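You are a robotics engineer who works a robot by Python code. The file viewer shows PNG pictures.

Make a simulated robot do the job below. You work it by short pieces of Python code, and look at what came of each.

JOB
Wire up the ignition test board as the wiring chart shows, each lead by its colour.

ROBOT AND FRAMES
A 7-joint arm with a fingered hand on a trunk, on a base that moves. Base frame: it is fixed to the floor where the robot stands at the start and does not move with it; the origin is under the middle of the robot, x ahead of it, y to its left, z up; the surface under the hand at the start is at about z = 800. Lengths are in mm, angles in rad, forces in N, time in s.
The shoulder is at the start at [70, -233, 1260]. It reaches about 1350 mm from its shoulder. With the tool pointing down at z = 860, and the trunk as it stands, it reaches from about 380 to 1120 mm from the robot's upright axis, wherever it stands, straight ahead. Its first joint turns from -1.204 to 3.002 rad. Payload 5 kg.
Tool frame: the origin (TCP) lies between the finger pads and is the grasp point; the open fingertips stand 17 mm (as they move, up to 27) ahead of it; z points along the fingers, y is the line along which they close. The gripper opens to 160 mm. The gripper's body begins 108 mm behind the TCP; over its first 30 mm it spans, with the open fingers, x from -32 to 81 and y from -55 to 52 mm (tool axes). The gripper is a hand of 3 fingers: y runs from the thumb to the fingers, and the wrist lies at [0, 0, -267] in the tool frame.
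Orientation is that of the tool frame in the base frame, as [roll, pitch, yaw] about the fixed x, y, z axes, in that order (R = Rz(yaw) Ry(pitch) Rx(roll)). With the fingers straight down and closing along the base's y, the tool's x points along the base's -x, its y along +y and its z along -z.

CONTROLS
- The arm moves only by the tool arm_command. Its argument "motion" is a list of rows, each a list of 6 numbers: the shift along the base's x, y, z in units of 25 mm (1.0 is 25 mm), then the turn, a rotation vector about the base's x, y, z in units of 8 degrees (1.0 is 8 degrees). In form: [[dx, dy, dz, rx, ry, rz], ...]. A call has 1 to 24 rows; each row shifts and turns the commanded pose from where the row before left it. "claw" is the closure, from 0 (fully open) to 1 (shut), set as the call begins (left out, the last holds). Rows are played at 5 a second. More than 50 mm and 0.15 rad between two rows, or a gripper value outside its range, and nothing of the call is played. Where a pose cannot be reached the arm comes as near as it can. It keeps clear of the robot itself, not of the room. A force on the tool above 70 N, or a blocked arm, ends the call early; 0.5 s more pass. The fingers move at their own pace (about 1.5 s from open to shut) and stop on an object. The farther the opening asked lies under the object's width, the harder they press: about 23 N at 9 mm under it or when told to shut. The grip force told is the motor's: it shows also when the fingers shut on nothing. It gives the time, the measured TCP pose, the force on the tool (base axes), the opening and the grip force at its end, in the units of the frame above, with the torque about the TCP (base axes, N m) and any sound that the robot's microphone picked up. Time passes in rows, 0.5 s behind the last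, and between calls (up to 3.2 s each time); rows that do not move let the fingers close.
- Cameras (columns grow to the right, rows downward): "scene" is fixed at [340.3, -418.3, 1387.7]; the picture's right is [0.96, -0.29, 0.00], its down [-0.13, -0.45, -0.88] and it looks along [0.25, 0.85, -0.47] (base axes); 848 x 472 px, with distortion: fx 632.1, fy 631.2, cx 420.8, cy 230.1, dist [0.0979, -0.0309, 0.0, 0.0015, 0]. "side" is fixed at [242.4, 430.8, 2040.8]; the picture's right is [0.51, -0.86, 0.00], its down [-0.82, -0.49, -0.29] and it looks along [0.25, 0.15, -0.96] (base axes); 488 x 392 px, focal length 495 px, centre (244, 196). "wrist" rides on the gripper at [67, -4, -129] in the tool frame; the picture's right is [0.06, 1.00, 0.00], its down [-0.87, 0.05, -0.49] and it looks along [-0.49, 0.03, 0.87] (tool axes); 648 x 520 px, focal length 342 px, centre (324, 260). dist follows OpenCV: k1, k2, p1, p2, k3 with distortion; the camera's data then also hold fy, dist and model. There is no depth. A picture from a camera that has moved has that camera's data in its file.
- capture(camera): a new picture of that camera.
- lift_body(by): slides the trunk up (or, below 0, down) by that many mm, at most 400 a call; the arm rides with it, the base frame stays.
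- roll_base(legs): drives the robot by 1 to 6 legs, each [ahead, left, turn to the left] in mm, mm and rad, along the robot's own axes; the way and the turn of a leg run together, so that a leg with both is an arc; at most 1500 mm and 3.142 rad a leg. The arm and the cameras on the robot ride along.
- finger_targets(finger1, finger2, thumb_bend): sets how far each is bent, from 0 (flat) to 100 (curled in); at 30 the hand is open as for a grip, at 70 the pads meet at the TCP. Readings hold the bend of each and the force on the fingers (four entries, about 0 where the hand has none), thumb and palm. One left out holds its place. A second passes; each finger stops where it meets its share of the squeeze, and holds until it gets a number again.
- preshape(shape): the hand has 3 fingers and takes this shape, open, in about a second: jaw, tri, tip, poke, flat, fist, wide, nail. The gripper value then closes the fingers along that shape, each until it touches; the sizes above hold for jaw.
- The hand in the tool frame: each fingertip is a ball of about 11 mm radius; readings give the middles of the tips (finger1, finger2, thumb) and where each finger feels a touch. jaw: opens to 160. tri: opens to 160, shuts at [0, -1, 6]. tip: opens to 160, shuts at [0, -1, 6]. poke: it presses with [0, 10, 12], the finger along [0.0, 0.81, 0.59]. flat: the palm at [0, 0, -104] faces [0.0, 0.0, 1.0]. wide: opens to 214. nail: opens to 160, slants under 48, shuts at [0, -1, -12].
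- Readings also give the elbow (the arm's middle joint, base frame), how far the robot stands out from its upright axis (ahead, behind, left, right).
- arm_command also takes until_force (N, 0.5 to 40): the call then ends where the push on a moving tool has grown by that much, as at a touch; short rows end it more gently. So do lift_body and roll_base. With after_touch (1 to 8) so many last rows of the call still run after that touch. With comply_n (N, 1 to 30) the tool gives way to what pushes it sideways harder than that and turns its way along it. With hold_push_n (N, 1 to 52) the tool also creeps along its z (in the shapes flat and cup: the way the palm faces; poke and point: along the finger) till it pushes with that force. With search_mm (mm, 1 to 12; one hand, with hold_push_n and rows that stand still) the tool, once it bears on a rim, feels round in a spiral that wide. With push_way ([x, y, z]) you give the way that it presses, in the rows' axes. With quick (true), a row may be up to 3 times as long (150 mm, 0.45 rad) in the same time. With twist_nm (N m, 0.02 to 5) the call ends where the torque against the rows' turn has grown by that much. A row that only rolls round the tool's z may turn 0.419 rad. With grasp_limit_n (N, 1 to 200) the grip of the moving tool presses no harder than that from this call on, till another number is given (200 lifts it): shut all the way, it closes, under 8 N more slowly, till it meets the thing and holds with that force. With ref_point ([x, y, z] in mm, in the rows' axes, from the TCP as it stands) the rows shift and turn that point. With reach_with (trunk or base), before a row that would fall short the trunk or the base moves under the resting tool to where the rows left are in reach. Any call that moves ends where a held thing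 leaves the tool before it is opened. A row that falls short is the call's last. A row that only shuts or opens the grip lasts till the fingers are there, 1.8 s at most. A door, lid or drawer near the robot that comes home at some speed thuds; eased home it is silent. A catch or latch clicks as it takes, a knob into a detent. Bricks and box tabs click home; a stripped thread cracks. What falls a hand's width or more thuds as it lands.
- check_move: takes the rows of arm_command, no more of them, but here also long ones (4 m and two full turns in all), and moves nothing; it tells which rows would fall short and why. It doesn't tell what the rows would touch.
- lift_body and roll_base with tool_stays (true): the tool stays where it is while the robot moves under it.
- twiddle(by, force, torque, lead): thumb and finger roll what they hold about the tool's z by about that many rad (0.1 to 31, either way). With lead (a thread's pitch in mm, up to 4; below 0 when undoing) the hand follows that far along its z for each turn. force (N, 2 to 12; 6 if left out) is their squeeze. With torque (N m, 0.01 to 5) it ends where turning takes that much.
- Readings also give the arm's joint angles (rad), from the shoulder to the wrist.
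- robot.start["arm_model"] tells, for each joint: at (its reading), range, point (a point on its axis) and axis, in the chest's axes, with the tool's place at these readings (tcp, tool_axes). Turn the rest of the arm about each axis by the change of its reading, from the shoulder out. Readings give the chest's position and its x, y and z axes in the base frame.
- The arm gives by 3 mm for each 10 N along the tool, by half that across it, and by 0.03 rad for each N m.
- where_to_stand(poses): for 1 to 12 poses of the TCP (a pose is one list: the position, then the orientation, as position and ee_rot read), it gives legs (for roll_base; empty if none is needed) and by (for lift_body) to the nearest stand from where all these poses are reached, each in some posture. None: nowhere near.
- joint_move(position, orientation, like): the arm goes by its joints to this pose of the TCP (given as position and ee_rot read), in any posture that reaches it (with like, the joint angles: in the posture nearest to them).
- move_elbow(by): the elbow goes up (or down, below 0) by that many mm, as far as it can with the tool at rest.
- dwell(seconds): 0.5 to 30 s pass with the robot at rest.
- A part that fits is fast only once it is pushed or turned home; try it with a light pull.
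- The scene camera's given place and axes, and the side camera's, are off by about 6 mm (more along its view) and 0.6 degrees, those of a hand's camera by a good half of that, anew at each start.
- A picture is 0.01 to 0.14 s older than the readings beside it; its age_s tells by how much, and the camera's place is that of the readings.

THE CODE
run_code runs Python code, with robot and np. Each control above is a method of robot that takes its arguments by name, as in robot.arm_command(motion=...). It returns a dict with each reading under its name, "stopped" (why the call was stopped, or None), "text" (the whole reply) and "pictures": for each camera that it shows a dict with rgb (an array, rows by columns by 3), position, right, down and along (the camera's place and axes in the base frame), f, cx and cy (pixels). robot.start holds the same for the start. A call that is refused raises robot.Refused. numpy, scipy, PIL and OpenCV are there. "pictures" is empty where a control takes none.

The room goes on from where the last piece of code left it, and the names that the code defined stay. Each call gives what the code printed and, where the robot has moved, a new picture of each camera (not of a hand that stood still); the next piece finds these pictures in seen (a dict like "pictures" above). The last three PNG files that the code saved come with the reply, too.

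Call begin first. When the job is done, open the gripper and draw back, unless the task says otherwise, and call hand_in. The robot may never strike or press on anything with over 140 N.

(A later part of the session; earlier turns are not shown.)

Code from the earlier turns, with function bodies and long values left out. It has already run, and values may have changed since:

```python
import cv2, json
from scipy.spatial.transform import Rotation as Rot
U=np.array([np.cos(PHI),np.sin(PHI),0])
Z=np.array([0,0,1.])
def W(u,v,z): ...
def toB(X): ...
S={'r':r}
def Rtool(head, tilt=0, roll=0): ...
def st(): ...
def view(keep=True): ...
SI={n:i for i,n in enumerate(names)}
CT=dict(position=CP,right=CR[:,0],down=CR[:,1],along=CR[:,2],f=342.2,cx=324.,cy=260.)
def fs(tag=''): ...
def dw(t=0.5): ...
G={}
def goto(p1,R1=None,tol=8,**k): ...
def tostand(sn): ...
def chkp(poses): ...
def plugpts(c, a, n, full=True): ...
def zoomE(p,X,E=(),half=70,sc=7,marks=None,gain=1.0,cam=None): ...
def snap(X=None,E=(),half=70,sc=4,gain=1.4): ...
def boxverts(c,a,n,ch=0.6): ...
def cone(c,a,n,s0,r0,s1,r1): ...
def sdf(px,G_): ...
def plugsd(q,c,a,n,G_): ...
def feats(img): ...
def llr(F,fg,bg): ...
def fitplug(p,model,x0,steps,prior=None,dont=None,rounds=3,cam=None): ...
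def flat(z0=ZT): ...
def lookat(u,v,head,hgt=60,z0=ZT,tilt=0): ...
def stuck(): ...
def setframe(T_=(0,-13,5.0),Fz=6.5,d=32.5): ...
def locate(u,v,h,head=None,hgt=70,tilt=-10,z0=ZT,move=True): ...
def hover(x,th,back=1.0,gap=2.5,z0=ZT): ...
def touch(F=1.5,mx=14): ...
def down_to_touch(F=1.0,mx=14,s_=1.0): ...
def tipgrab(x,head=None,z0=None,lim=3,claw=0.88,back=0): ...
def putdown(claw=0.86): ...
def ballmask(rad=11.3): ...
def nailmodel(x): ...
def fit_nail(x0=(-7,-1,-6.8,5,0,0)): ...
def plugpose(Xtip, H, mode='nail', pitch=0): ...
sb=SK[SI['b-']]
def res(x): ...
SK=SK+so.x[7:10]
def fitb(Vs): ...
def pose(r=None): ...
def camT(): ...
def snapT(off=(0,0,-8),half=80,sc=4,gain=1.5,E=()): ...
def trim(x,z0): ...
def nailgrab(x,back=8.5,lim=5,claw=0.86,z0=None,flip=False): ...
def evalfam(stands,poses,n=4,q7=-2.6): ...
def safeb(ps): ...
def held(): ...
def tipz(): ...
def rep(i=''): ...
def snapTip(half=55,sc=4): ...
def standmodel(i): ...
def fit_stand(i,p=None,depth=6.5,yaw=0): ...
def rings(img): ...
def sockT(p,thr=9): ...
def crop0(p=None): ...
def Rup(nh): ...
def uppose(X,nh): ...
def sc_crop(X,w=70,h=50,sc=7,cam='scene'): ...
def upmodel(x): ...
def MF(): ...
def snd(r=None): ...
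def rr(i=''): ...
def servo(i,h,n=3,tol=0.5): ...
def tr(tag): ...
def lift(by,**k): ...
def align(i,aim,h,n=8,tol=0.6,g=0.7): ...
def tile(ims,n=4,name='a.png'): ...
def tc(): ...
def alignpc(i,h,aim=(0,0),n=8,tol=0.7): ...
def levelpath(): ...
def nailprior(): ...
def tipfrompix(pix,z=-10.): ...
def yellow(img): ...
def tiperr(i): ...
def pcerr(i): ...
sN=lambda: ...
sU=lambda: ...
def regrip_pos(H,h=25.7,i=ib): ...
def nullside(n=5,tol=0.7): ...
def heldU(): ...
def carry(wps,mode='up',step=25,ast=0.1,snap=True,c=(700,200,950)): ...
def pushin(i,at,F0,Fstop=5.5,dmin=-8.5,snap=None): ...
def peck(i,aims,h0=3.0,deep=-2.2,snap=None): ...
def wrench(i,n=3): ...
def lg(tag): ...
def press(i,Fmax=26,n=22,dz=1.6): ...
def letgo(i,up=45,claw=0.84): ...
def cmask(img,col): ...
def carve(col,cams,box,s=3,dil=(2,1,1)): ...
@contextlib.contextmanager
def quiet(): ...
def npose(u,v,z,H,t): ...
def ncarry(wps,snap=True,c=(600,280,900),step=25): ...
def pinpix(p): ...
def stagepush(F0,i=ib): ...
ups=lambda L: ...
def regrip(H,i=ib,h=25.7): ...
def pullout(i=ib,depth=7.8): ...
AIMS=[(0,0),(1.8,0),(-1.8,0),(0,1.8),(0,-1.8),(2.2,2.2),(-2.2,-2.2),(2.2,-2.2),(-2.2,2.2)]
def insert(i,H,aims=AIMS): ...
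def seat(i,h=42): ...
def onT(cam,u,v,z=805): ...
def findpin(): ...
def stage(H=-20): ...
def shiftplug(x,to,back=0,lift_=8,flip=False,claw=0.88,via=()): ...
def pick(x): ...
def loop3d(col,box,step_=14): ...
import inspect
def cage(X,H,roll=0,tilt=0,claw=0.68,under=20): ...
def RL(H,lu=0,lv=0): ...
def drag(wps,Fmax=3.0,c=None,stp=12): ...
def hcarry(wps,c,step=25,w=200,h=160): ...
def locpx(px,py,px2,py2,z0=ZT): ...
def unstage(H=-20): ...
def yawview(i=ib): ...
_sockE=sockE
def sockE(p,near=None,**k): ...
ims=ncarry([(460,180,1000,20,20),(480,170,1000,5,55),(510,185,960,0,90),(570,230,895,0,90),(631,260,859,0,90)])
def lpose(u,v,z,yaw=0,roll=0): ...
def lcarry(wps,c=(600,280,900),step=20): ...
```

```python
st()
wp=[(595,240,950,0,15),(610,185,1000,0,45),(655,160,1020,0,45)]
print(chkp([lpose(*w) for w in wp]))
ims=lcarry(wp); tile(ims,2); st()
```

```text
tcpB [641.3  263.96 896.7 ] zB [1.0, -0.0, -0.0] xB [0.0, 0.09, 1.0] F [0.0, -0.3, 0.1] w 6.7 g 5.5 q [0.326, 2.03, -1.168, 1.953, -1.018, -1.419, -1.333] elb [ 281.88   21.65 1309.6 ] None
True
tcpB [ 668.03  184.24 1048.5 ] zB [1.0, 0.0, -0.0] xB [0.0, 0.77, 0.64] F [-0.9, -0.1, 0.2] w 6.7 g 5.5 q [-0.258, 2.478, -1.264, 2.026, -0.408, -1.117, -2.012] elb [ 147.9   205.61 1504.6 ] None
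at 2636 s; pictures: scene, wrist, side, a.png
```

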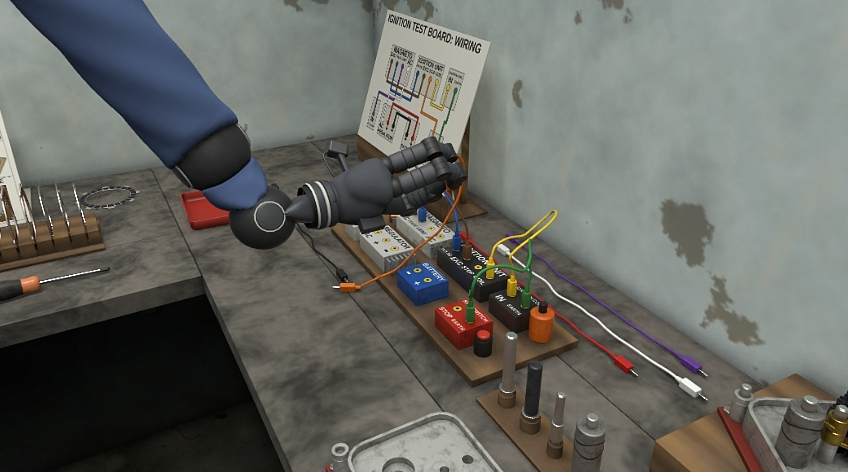

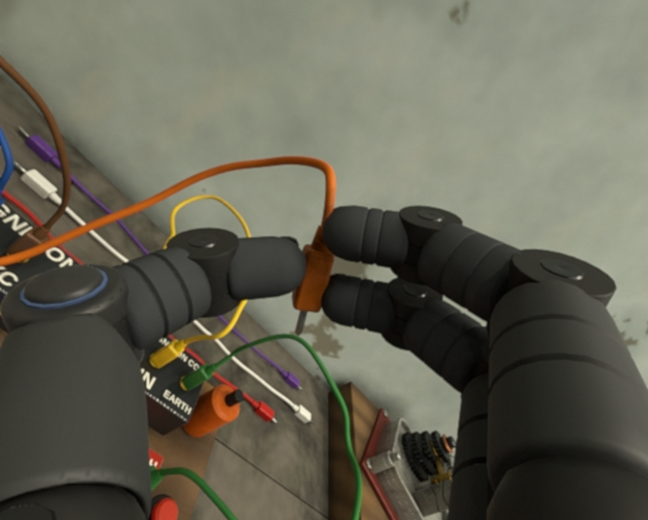

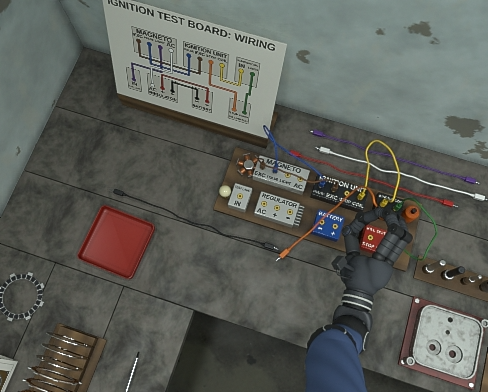

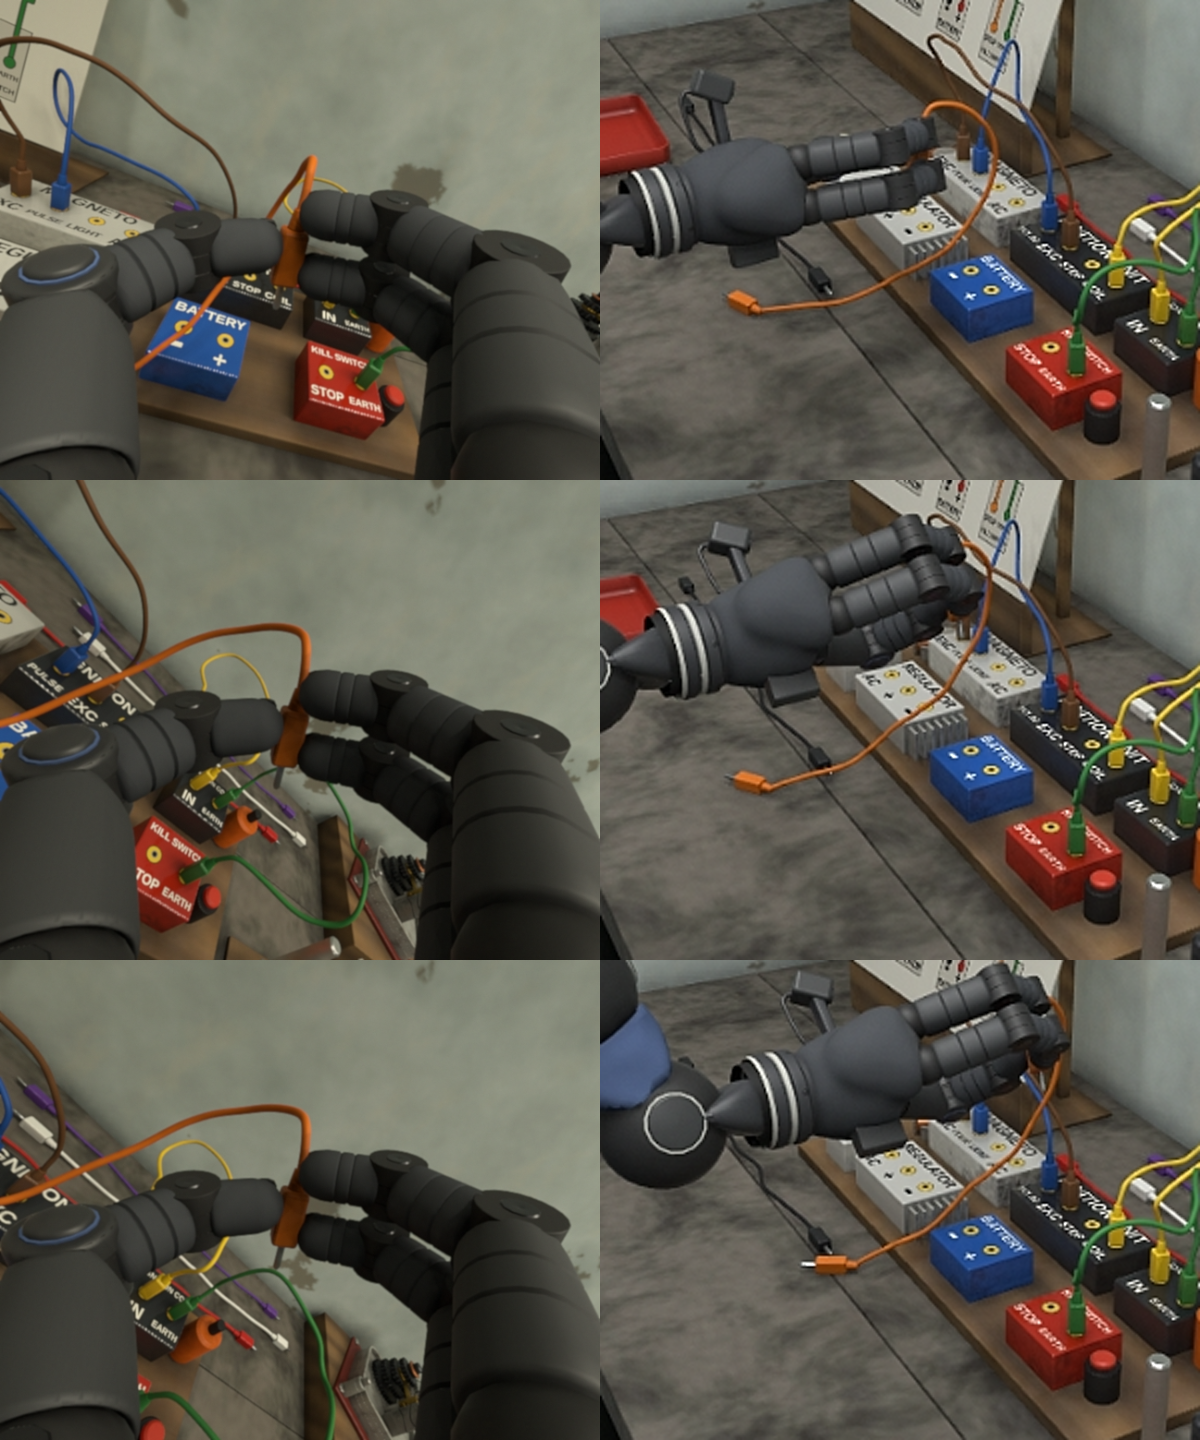

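```python
ims=lcarry([(615,235,960,0,42),(600,258,900,0,25),(631,260,859,0,0)])
ims.append(findpin()); tile(ims[1:],3)
```

```text
pin [297.89 333.3 ] 24.75 pitch 12.1 [-36.5   -5.87 -12.12]
at 2641 s; pictures: scene, wrist, side, a.png
```

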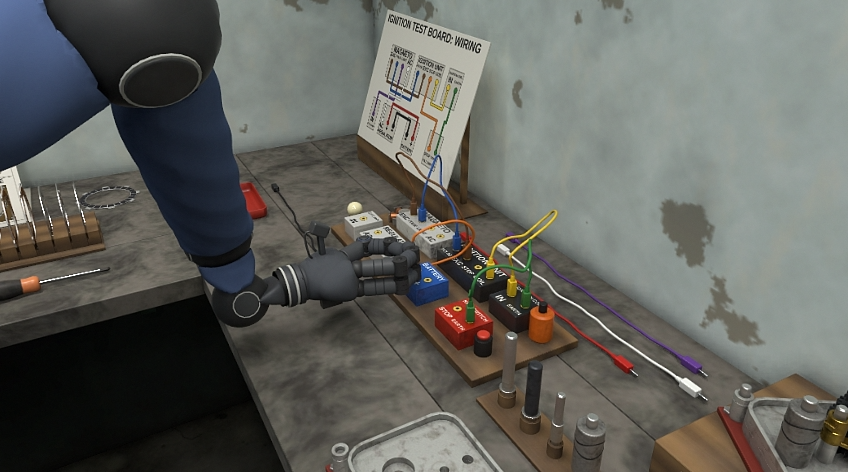

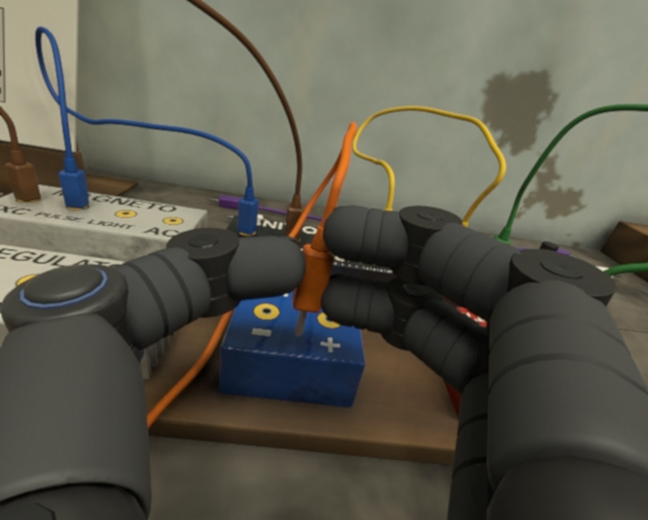

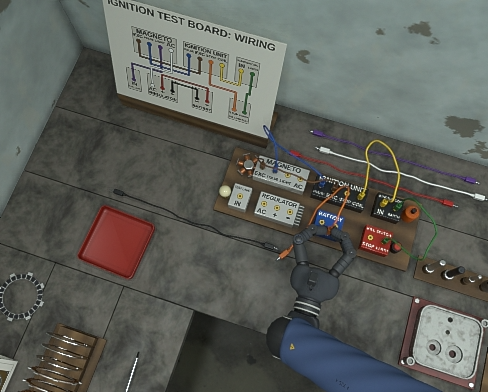

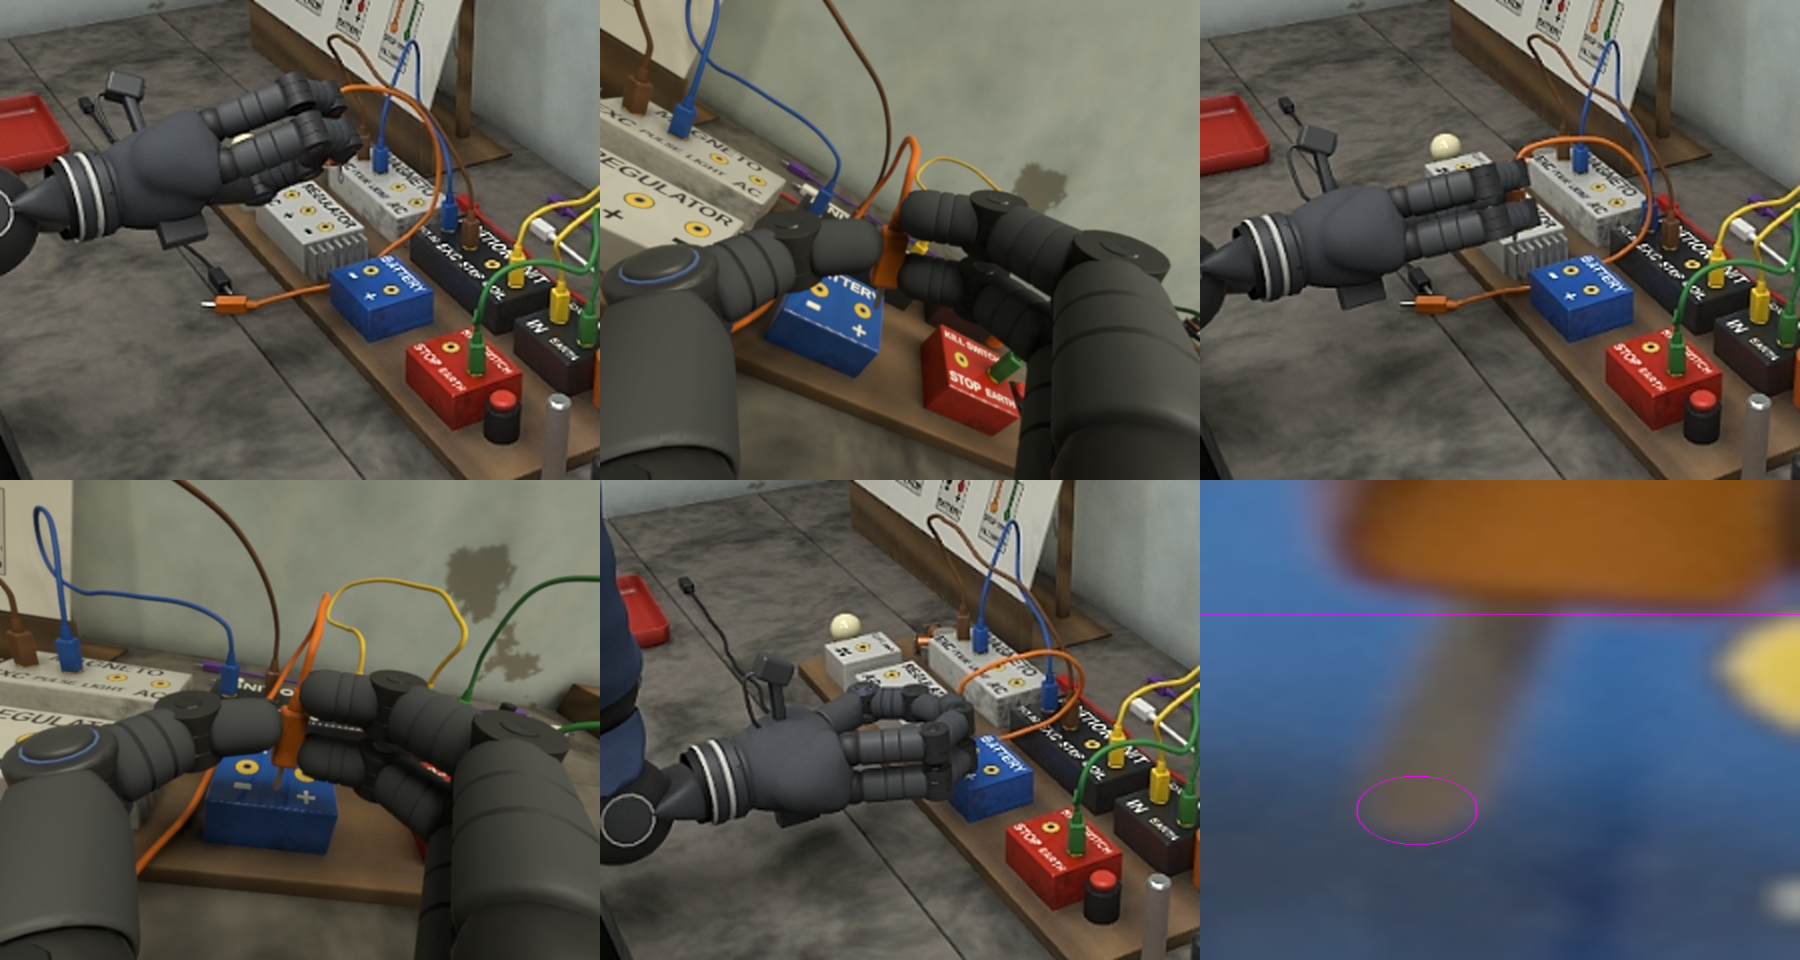

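```python
G['a']=np.array([-np.cos(np.radians(7.5)),-np.sin(np.radians(7.5)),0]); G['pitch']=13.5; print(tipfrompix(np.array([297.8,333.0]),-12.8))
ims=stage(-25); tile(ims[:3]+[yawview()],4)
```

```text
[-35.73  -5.96 -12.8 ]
aim (0, 0) at [ 0.4 -0.1  2.8]: [-1.2  0.3  1.5] F0.0 [ 0.8 -0.  -0.1] F0.0 [-0.3  0.5  0.1] F-0.2 [ 0.3  0.4 -0.5] F-0.2 [ 1.2 -0.3 -2.5] F-0.1
True [ 1.21 -0.31]
[ 0.8  0.5 -3.7] F[ 0.8 -0.1  0.3] 
[ 0.   0.5 -4.7] F[1.9 0.1 1.3] 
[-2.1  0.1 -5. ] F[2.5 0.2 2.2] 
[-3.5  0.5 -5.4] F[2.5 0.  2.2] 
[-2.1  0.7 -7. ] F[ 2.3 -0.   3. ] 
[-4.2  0.9 -6.4] F[1.9 0.4 4.1] 
[ -3.    0.7 -10. ] F[2.4 0.3 2.8] 
[ -3.    0.6 -10.1] F[1.2 1.7 3. ] 
[-4.6  1.2 -9.4] F[ 1.1 -0.2  6.6]
at 2676 s; pictures: scene, wrist, side, a.png
```

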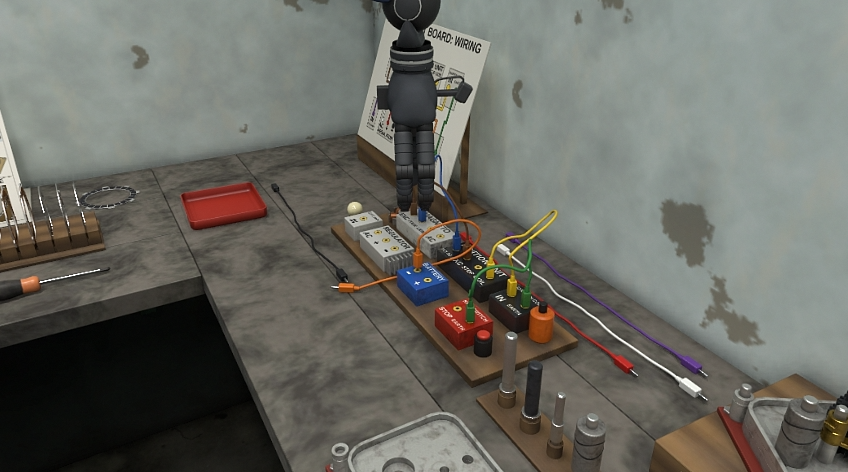

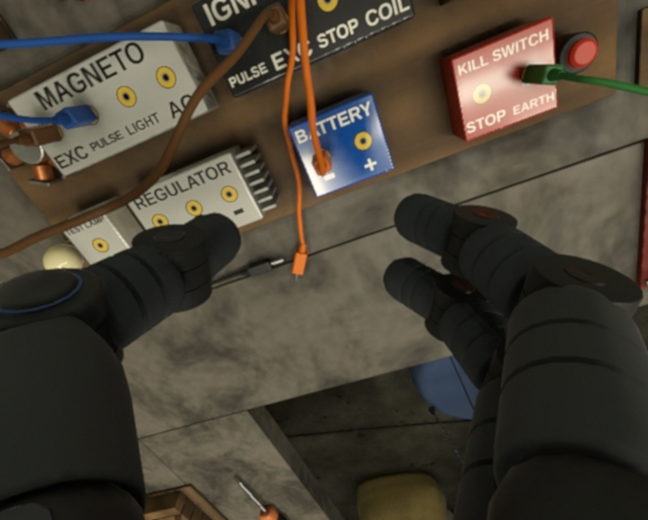

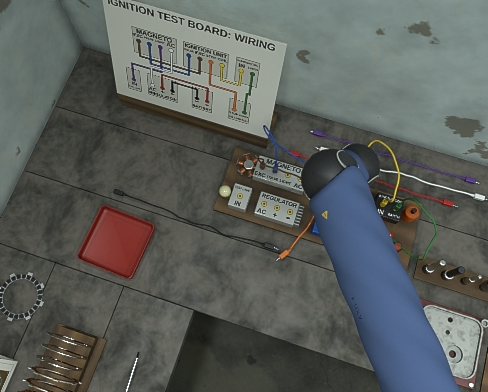

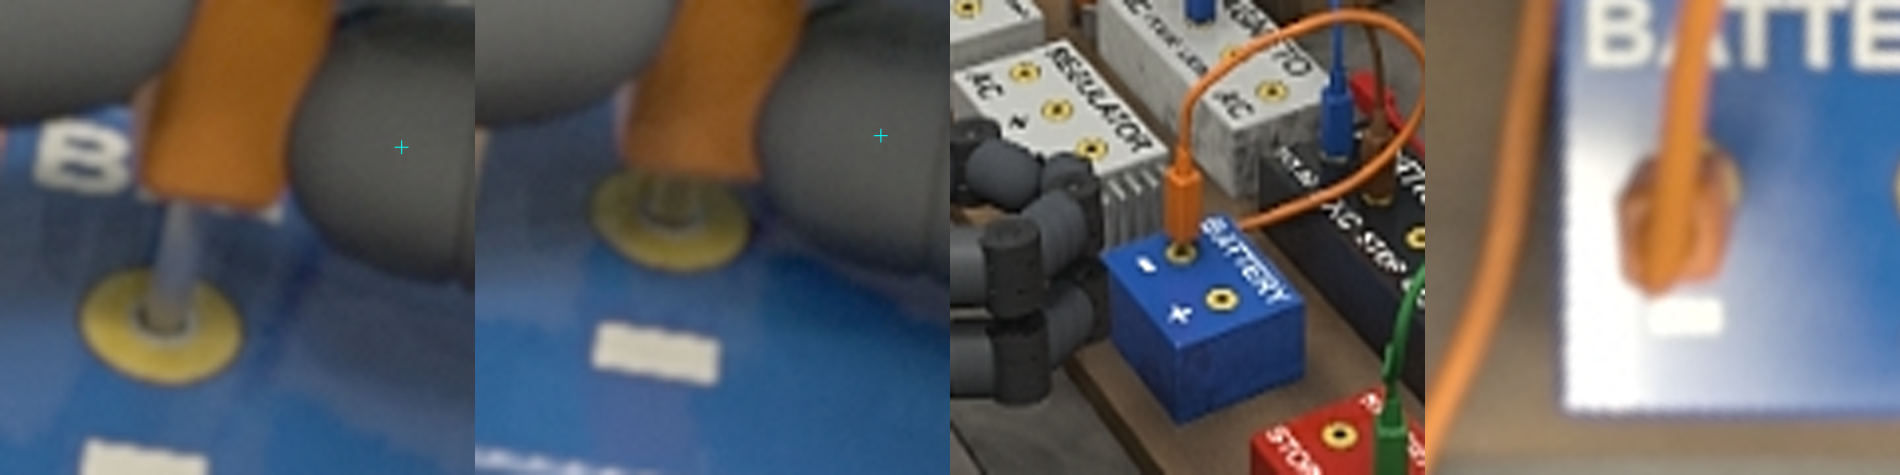

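```python
assert chkp([(W(645,270,1020),Rtool(-100,0)),(W(655,275,1000),Rtool(-203,0)),(sb+Z*30,Rtool(-203,0))])
goto(W(630,250,1030),Rtool(-100,0)); goto(W(630,250,1030),Rtool(-203,0)); goto(W(665,275,990),Rtool(-203,0))
ims=regrip(-203); ims+=pullout()
ims+=carry([(660,278,900,-200),(630,280,1000,-150),(590,290,1130,-85)],c=(620,320,950),step=18); print(MF()); fs()
tile(ims,4)
```

```text
pose error (np.float64(4.1964299915459655), np.float64(0.3501572128612488))
pinch [69.0, 74.0, 68.0] [[15.0, 12.5, 7.1], [-14.8, 0.3, 4.2], [0.0, -13.5, 4.2]] [8.1, 0.0, 0.0, 0.1, 8.9, 0.0] 0.3 12.0
[-0.28  0.06  0.19] [[11.2, 4.8, 7.6], None, [3.3, -6.4, 3.8]]
side 3 [-0.26  0.22  0.73]
tip [ 7.53 -1.41 38.9 ]
['26.6 F-2.8 ', '30.2 F-0.1 ', '30.0 F0.0 ', '32.4 F0.1 ', '33.7 F-0.1 ', '36.4 F0.1 ']
out [69.0, 74.0, 68.0] [[15.0, 12.5, 7.1], [-14.8, 0.3, 4.2], [0.1, -13.0, 4.3]] [7.9, 0.0, 0.0, 0.0, 9.2, 0.0] 0.3 12.0
[-0.17  0.14 -0.2 ]
 [69.0, 74.0, 68.0] [[15.0, 12.5, 7.1], [-14.8, 0.3, 4.2], [0.1, -13.0, 4.3]] [7.9, 0.1, 0.0, 0.0, 9.2, 0.0] 0.2 12.1
at 2711 s; pictures: scene, wrist, side, a.png
```

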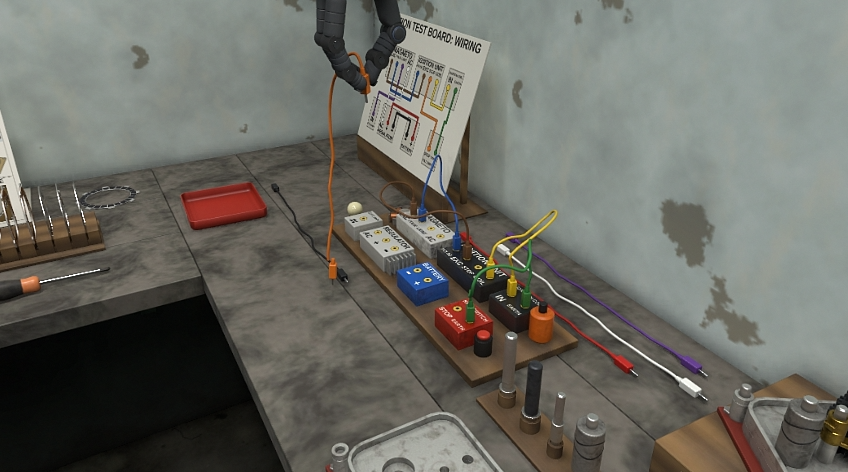

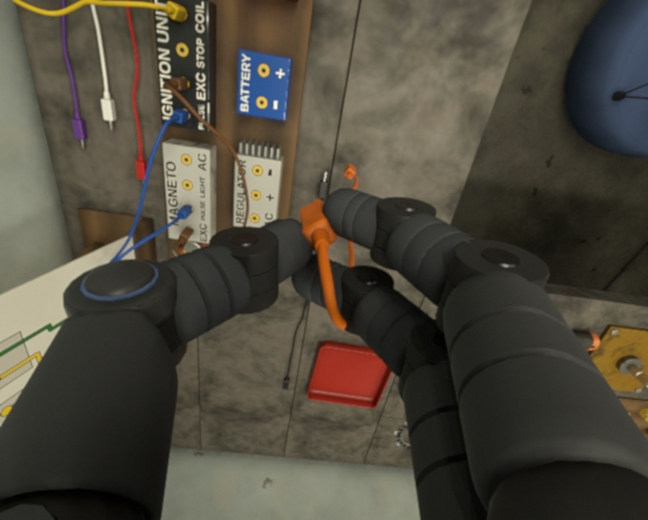

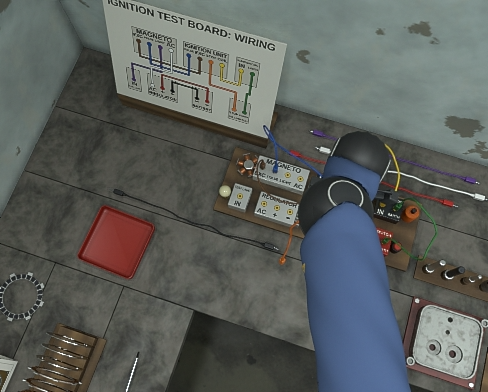

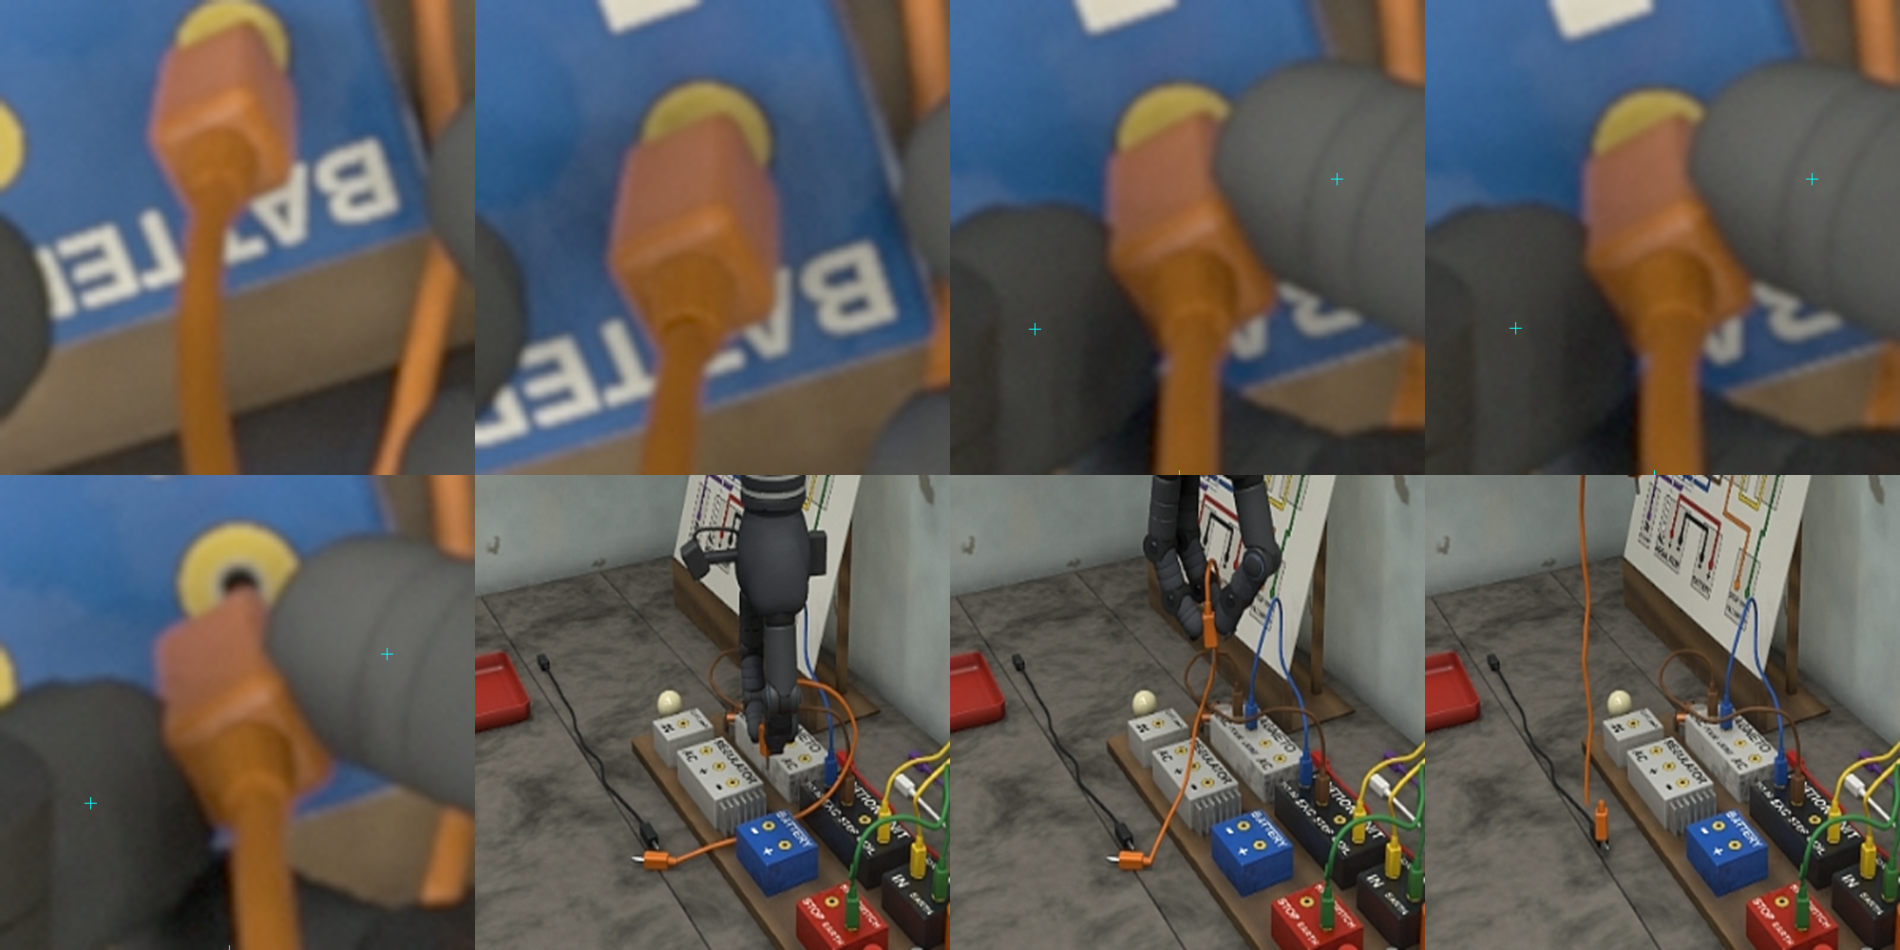

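```python
it=SI['iSTOP']
ims=carry([(500,255,1135,-70),(515,250,1095,-65),(590,240,1010,-60),(700,232,925,-57),(748,236,895,-57)],c=(620,280,920),step=15); print(MF()); fs()
tile(ims+[sU()],3)
```

```text
pose error (np.float64(4.075619899022185), np.float64(0.34967291051043486))
pose error (np.float64(4.229028752829115), np.float64(0.13653293744626888))
[ 0.37  0.74 -0.1 ]
 [69.0, 74.0, 69.0] [[15.0, 12.5, 7.1], [-14.8, 0.3, 4.2], [0.1, -13.0, 4.3]] [7.8, 0.1, 0.1, 0.0, 9.4, 0.1] 0.2 12.1
at 2725 s; pictures: scene, wrist, side, a.png
```

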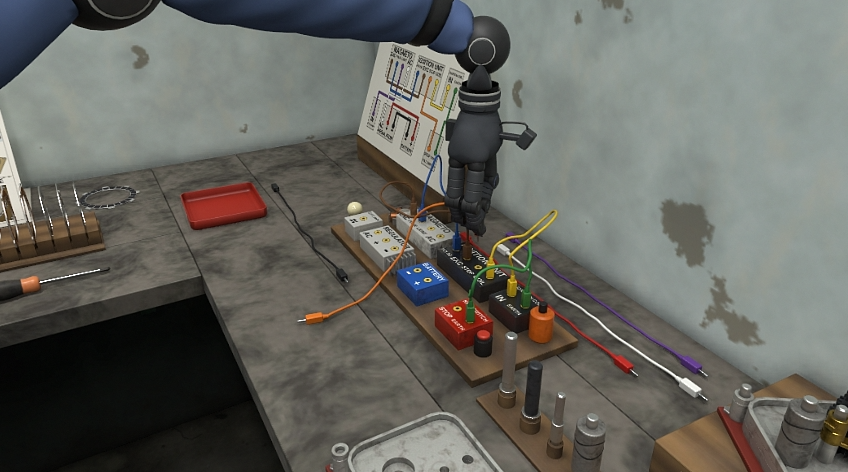

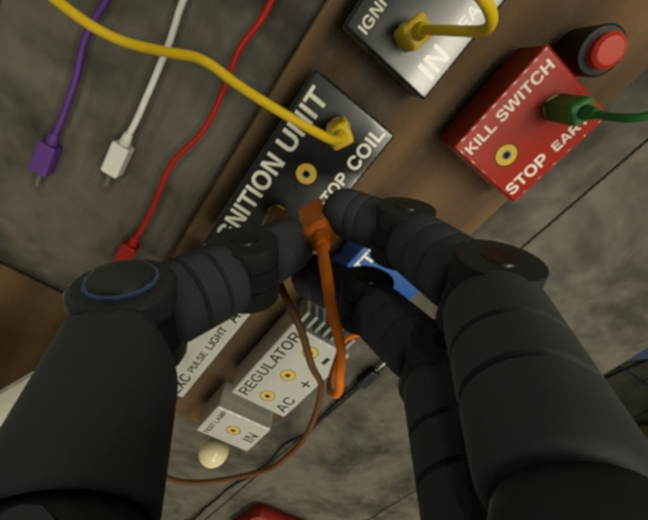

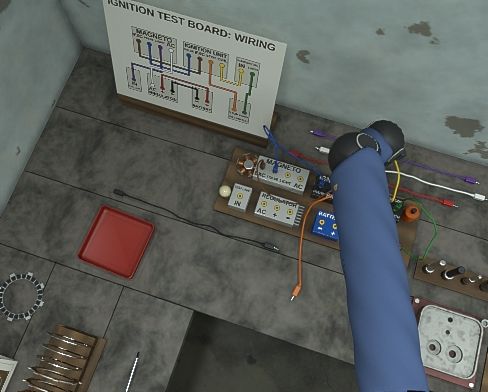

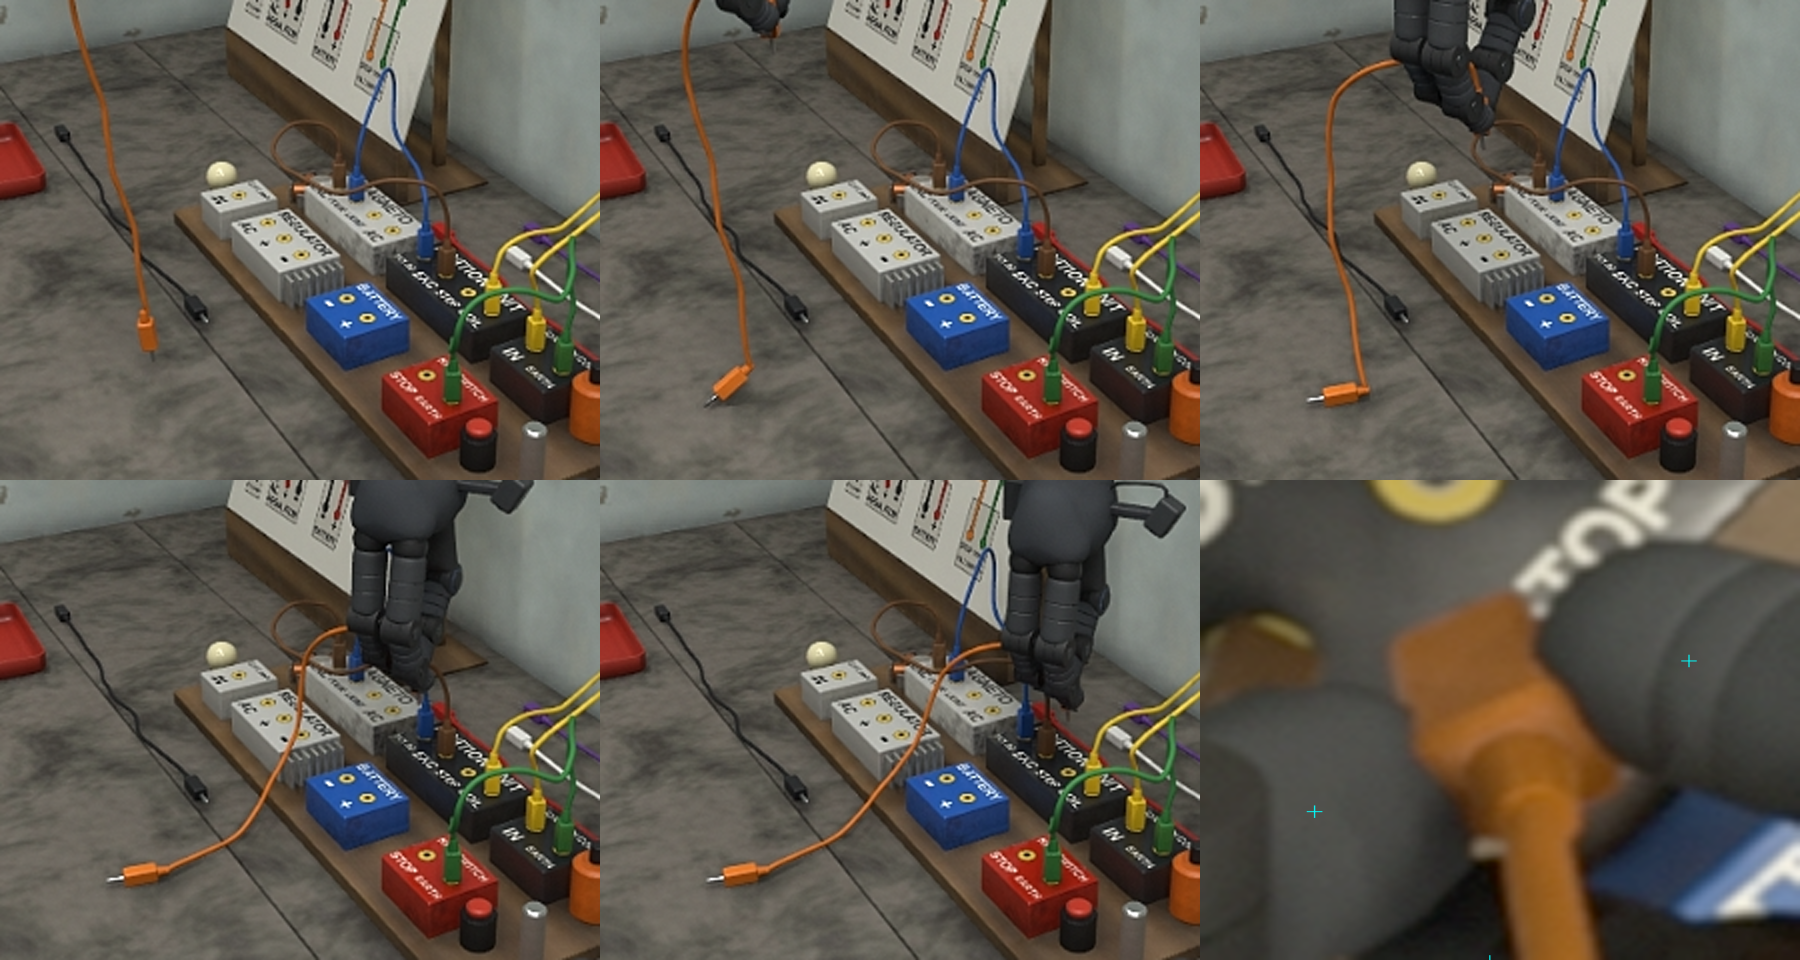

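```python
OCC={SI[n] for n in ['cE','kE','iPULSE','mPULSE','iCOIL','cIN','mEXC','iEXC']}
src=inspect.getsource(_sockE).replace('def sockE','def _sockE').replace("and dist[i]<380]","and dist[i]<380 and (i not in OCC or i==near)]")
exec(src)
b=toB(SK[it]); ims=[]
for h in (30,20,11,6):
    carry([(b[0],b[1],b[2]+h,-57)],snap=False,step=8); dw(0.5); e=_sockE(view(False),it); print(h,toB(e[0]).round(1),round(e[1],2),e[2],MF().round(1),S['r']['finger forces']); ims.append(snapT((7,0,10),80,3))
tile(ims,4)
```

```text
30 [ 2.2 -0.1  0. ] 0.41 [('mLIGHT', 0.05), ('iSTOP', 0.38), ('rAC', 0.14), ('r+', 0.17), ('r-', 0.09), ('kSTOP', 0.59)] [-0.3 -0.1  0.1] [7.8, 0.0, 0.0, 0.0, 9.3, 0.0]
20 [0.7 1.1 0. ] 0.48 [('mAC', 0.07), ('iSTOP', 0.43), ('lamp', 0.08), ('rAC', 0.15), ('r+', 0.17), ('r-', 0.08), ('kSTOP', 0.68)] [0.3 0.3 0.1] [7.8, 0.1, 0.0, 0.0, 9.3, 0.1]
11 [ 1. -1.  0.] 0.56 [('mLIGHT', 0.26), ('mAC', 0.24), ('iSTOP', 0.49), ('lamp', 0.23), ('rAC', 0.23), ('r+', 0.24), ('r-', 0.25), ('kSTOP', 0.21)] [ 0.3  0.3 -0.4] [7.9, 0.1, 0.1, 0.0, 9.4, 0.0]
6 [0.9 0.  0. ] 0.53 [('mLIGHT', 0.14), ('mAC', 0.12), ('iSTOP', 0.42), ('lamp', 0.11), ('rAC', 0.18), ('r+', 0.22), ('r-', 0.26), ('b+', 0.2), ('kSTOP', 0.47)] [ 0.1 -0.4 -0.3] [7.8, 0.0, 0.0, 0.0, 9.3, 0.0]
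at 2731 s; pictures: scene, wrist, side, a.png
```

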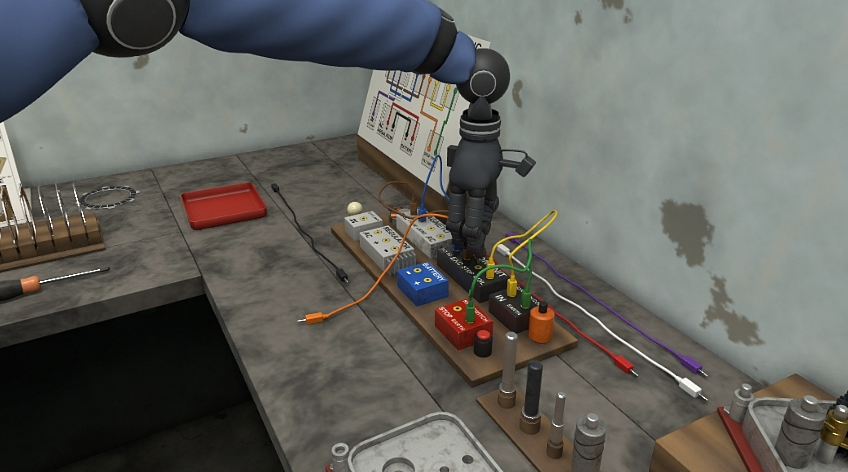

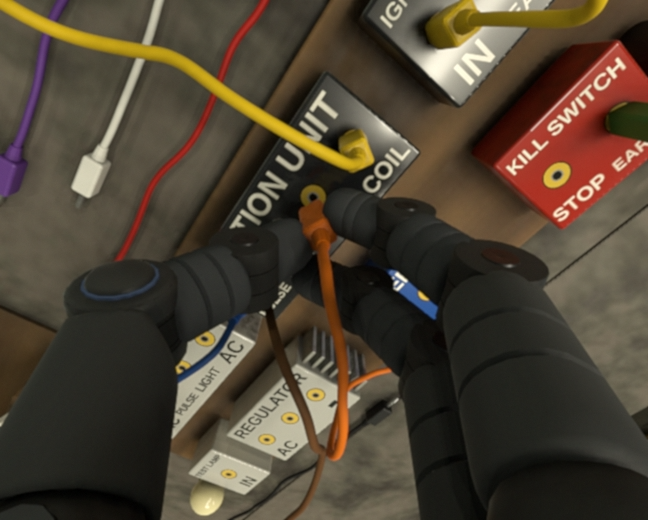

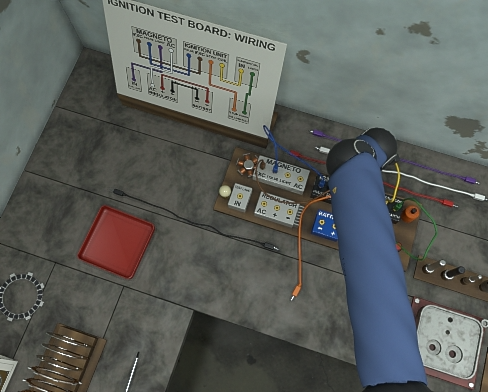

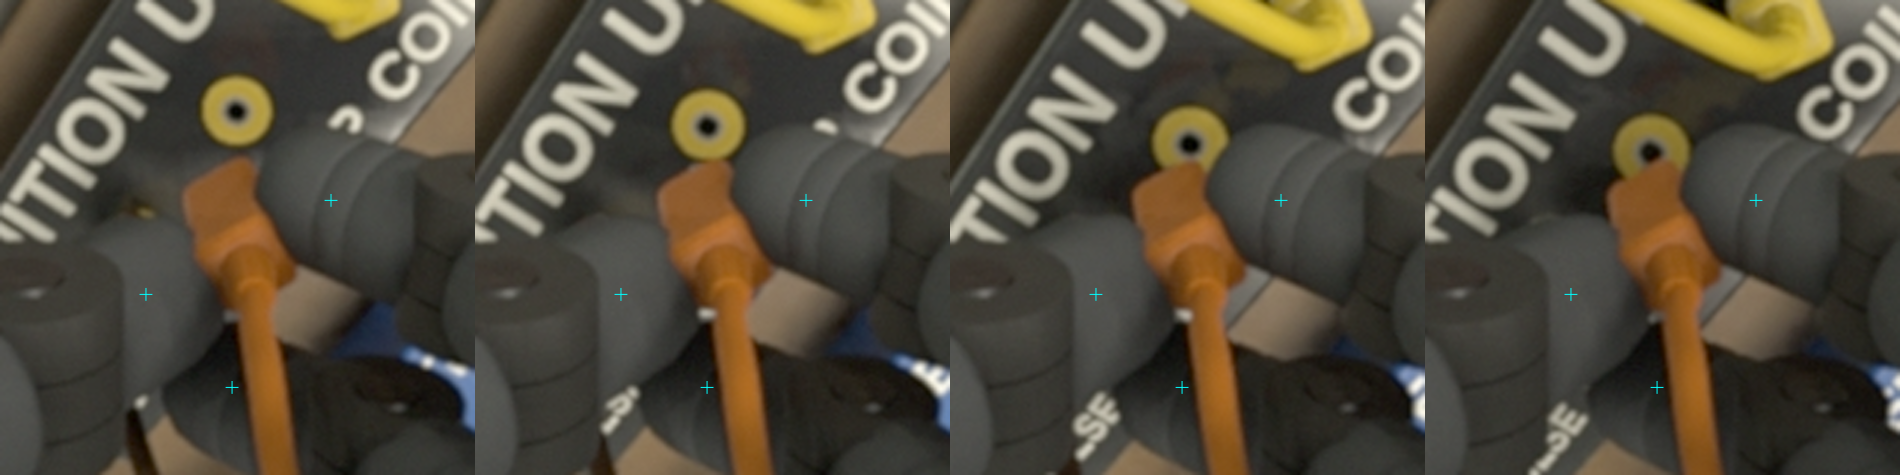

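```python
p=view(False)
c0=G['tip']-G['a']*26.5; n0=G['Rp'][:,1]
im=zoomE(p,np.array([7,0,10.]),plugpts(c0,G['a'],np.array([0.5,0.866,0])),45,9,gain=1.5,cam=CT)[0]
tile([im,sc_crop(SK[it]+Z*20,30,30,13)],2)
```

```text
at 2731 s; pictures: a.png
```

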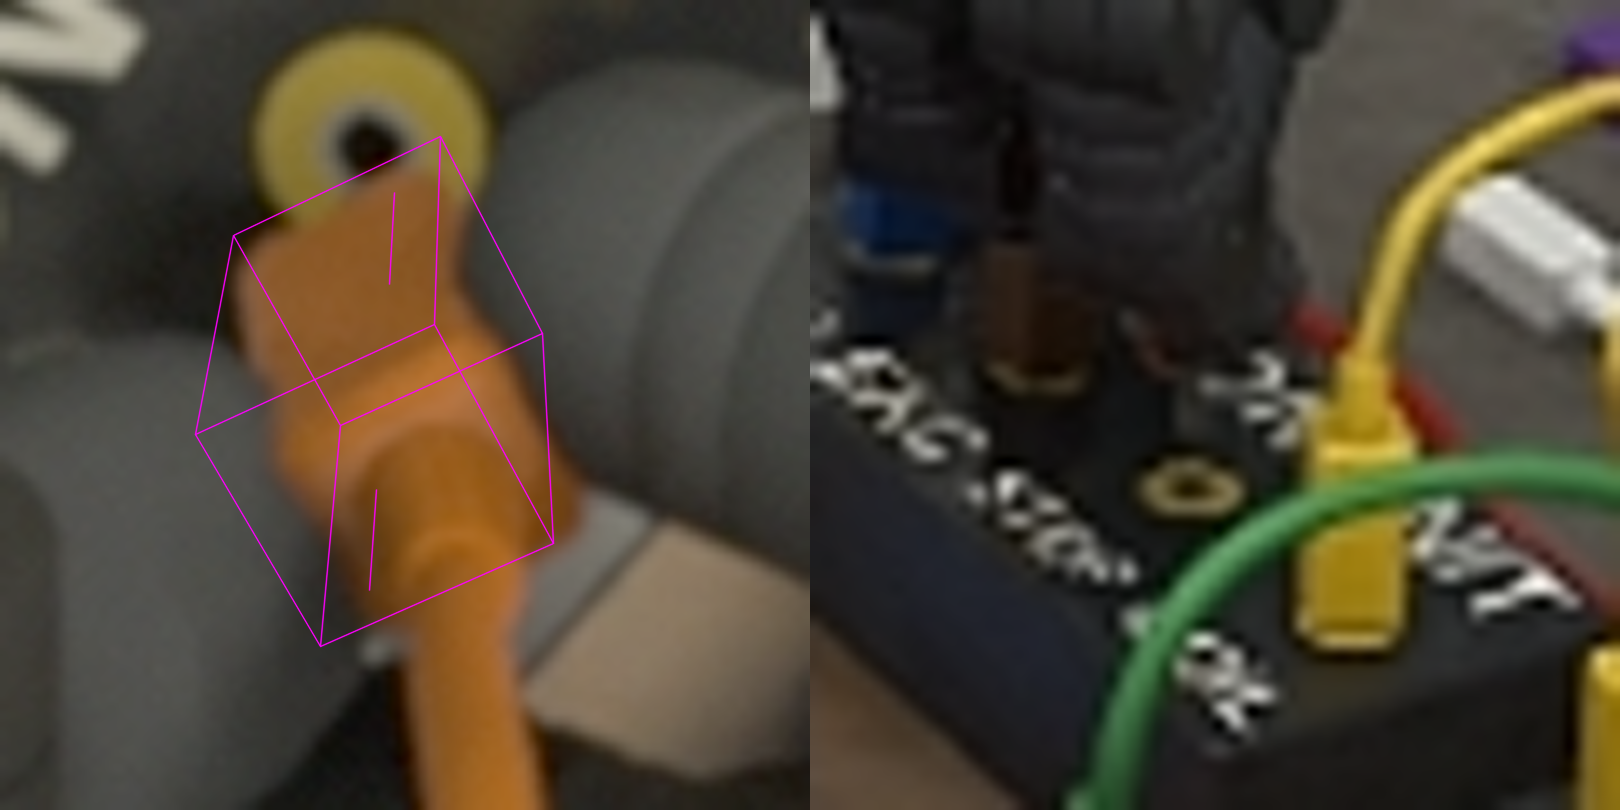

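```python
G['tip']=G['tip']+np.array([0.4,-1.4,0])
ok,ims,F0,at=peck(it,AIMS,snap=sU); print(ok,at)
if ok:
    im2,d=pushin(it,(0.4*at[0],0.4*at[1]),F0,Fstop=4.5); ims.append(sU())
fs(); tile(ims+[sc_crop(SK[it]+Z*20,30,30,8)],4)
```

```text
aim (0, 0) at [ 0.2 -0.1  3.2]: [-0.5  0.1  2.7] F0.2 [-0.1  0.2  0.5] F0.2 [-0.5  0.2 -0.3] F0.0 [-0.7 -0.2 -1.3] F0.2 [-0.1  0.  -1.7] F0.3 [ 0.   0.1 -2.7] F1.0
True [0.  0.1]
[ 0.3  0.1 -3.1] F[-0.3 -0.6  1.8] 
[-1.   1.6 -6.2] F[-0.6 -1.2  3.2] 
[ 0.5 -0.3 -5.9] F[-0.5 -0.8  3.7] 
[ 0.1  0.2 -6.3] F[-0.1 -0.9  4.8] 
 [69.0, 74.0, 68.0] [[15.0, 12.5, 7.1], [-14.8, 0.3, 4.2], [0.1, -13.0, 4.3]] [9.5, 0.0, 0.0, 0.0, 10.4, 0.0] 0.2 12.0
at 2744 s; pictures: scene, wrist, side, a.png
```

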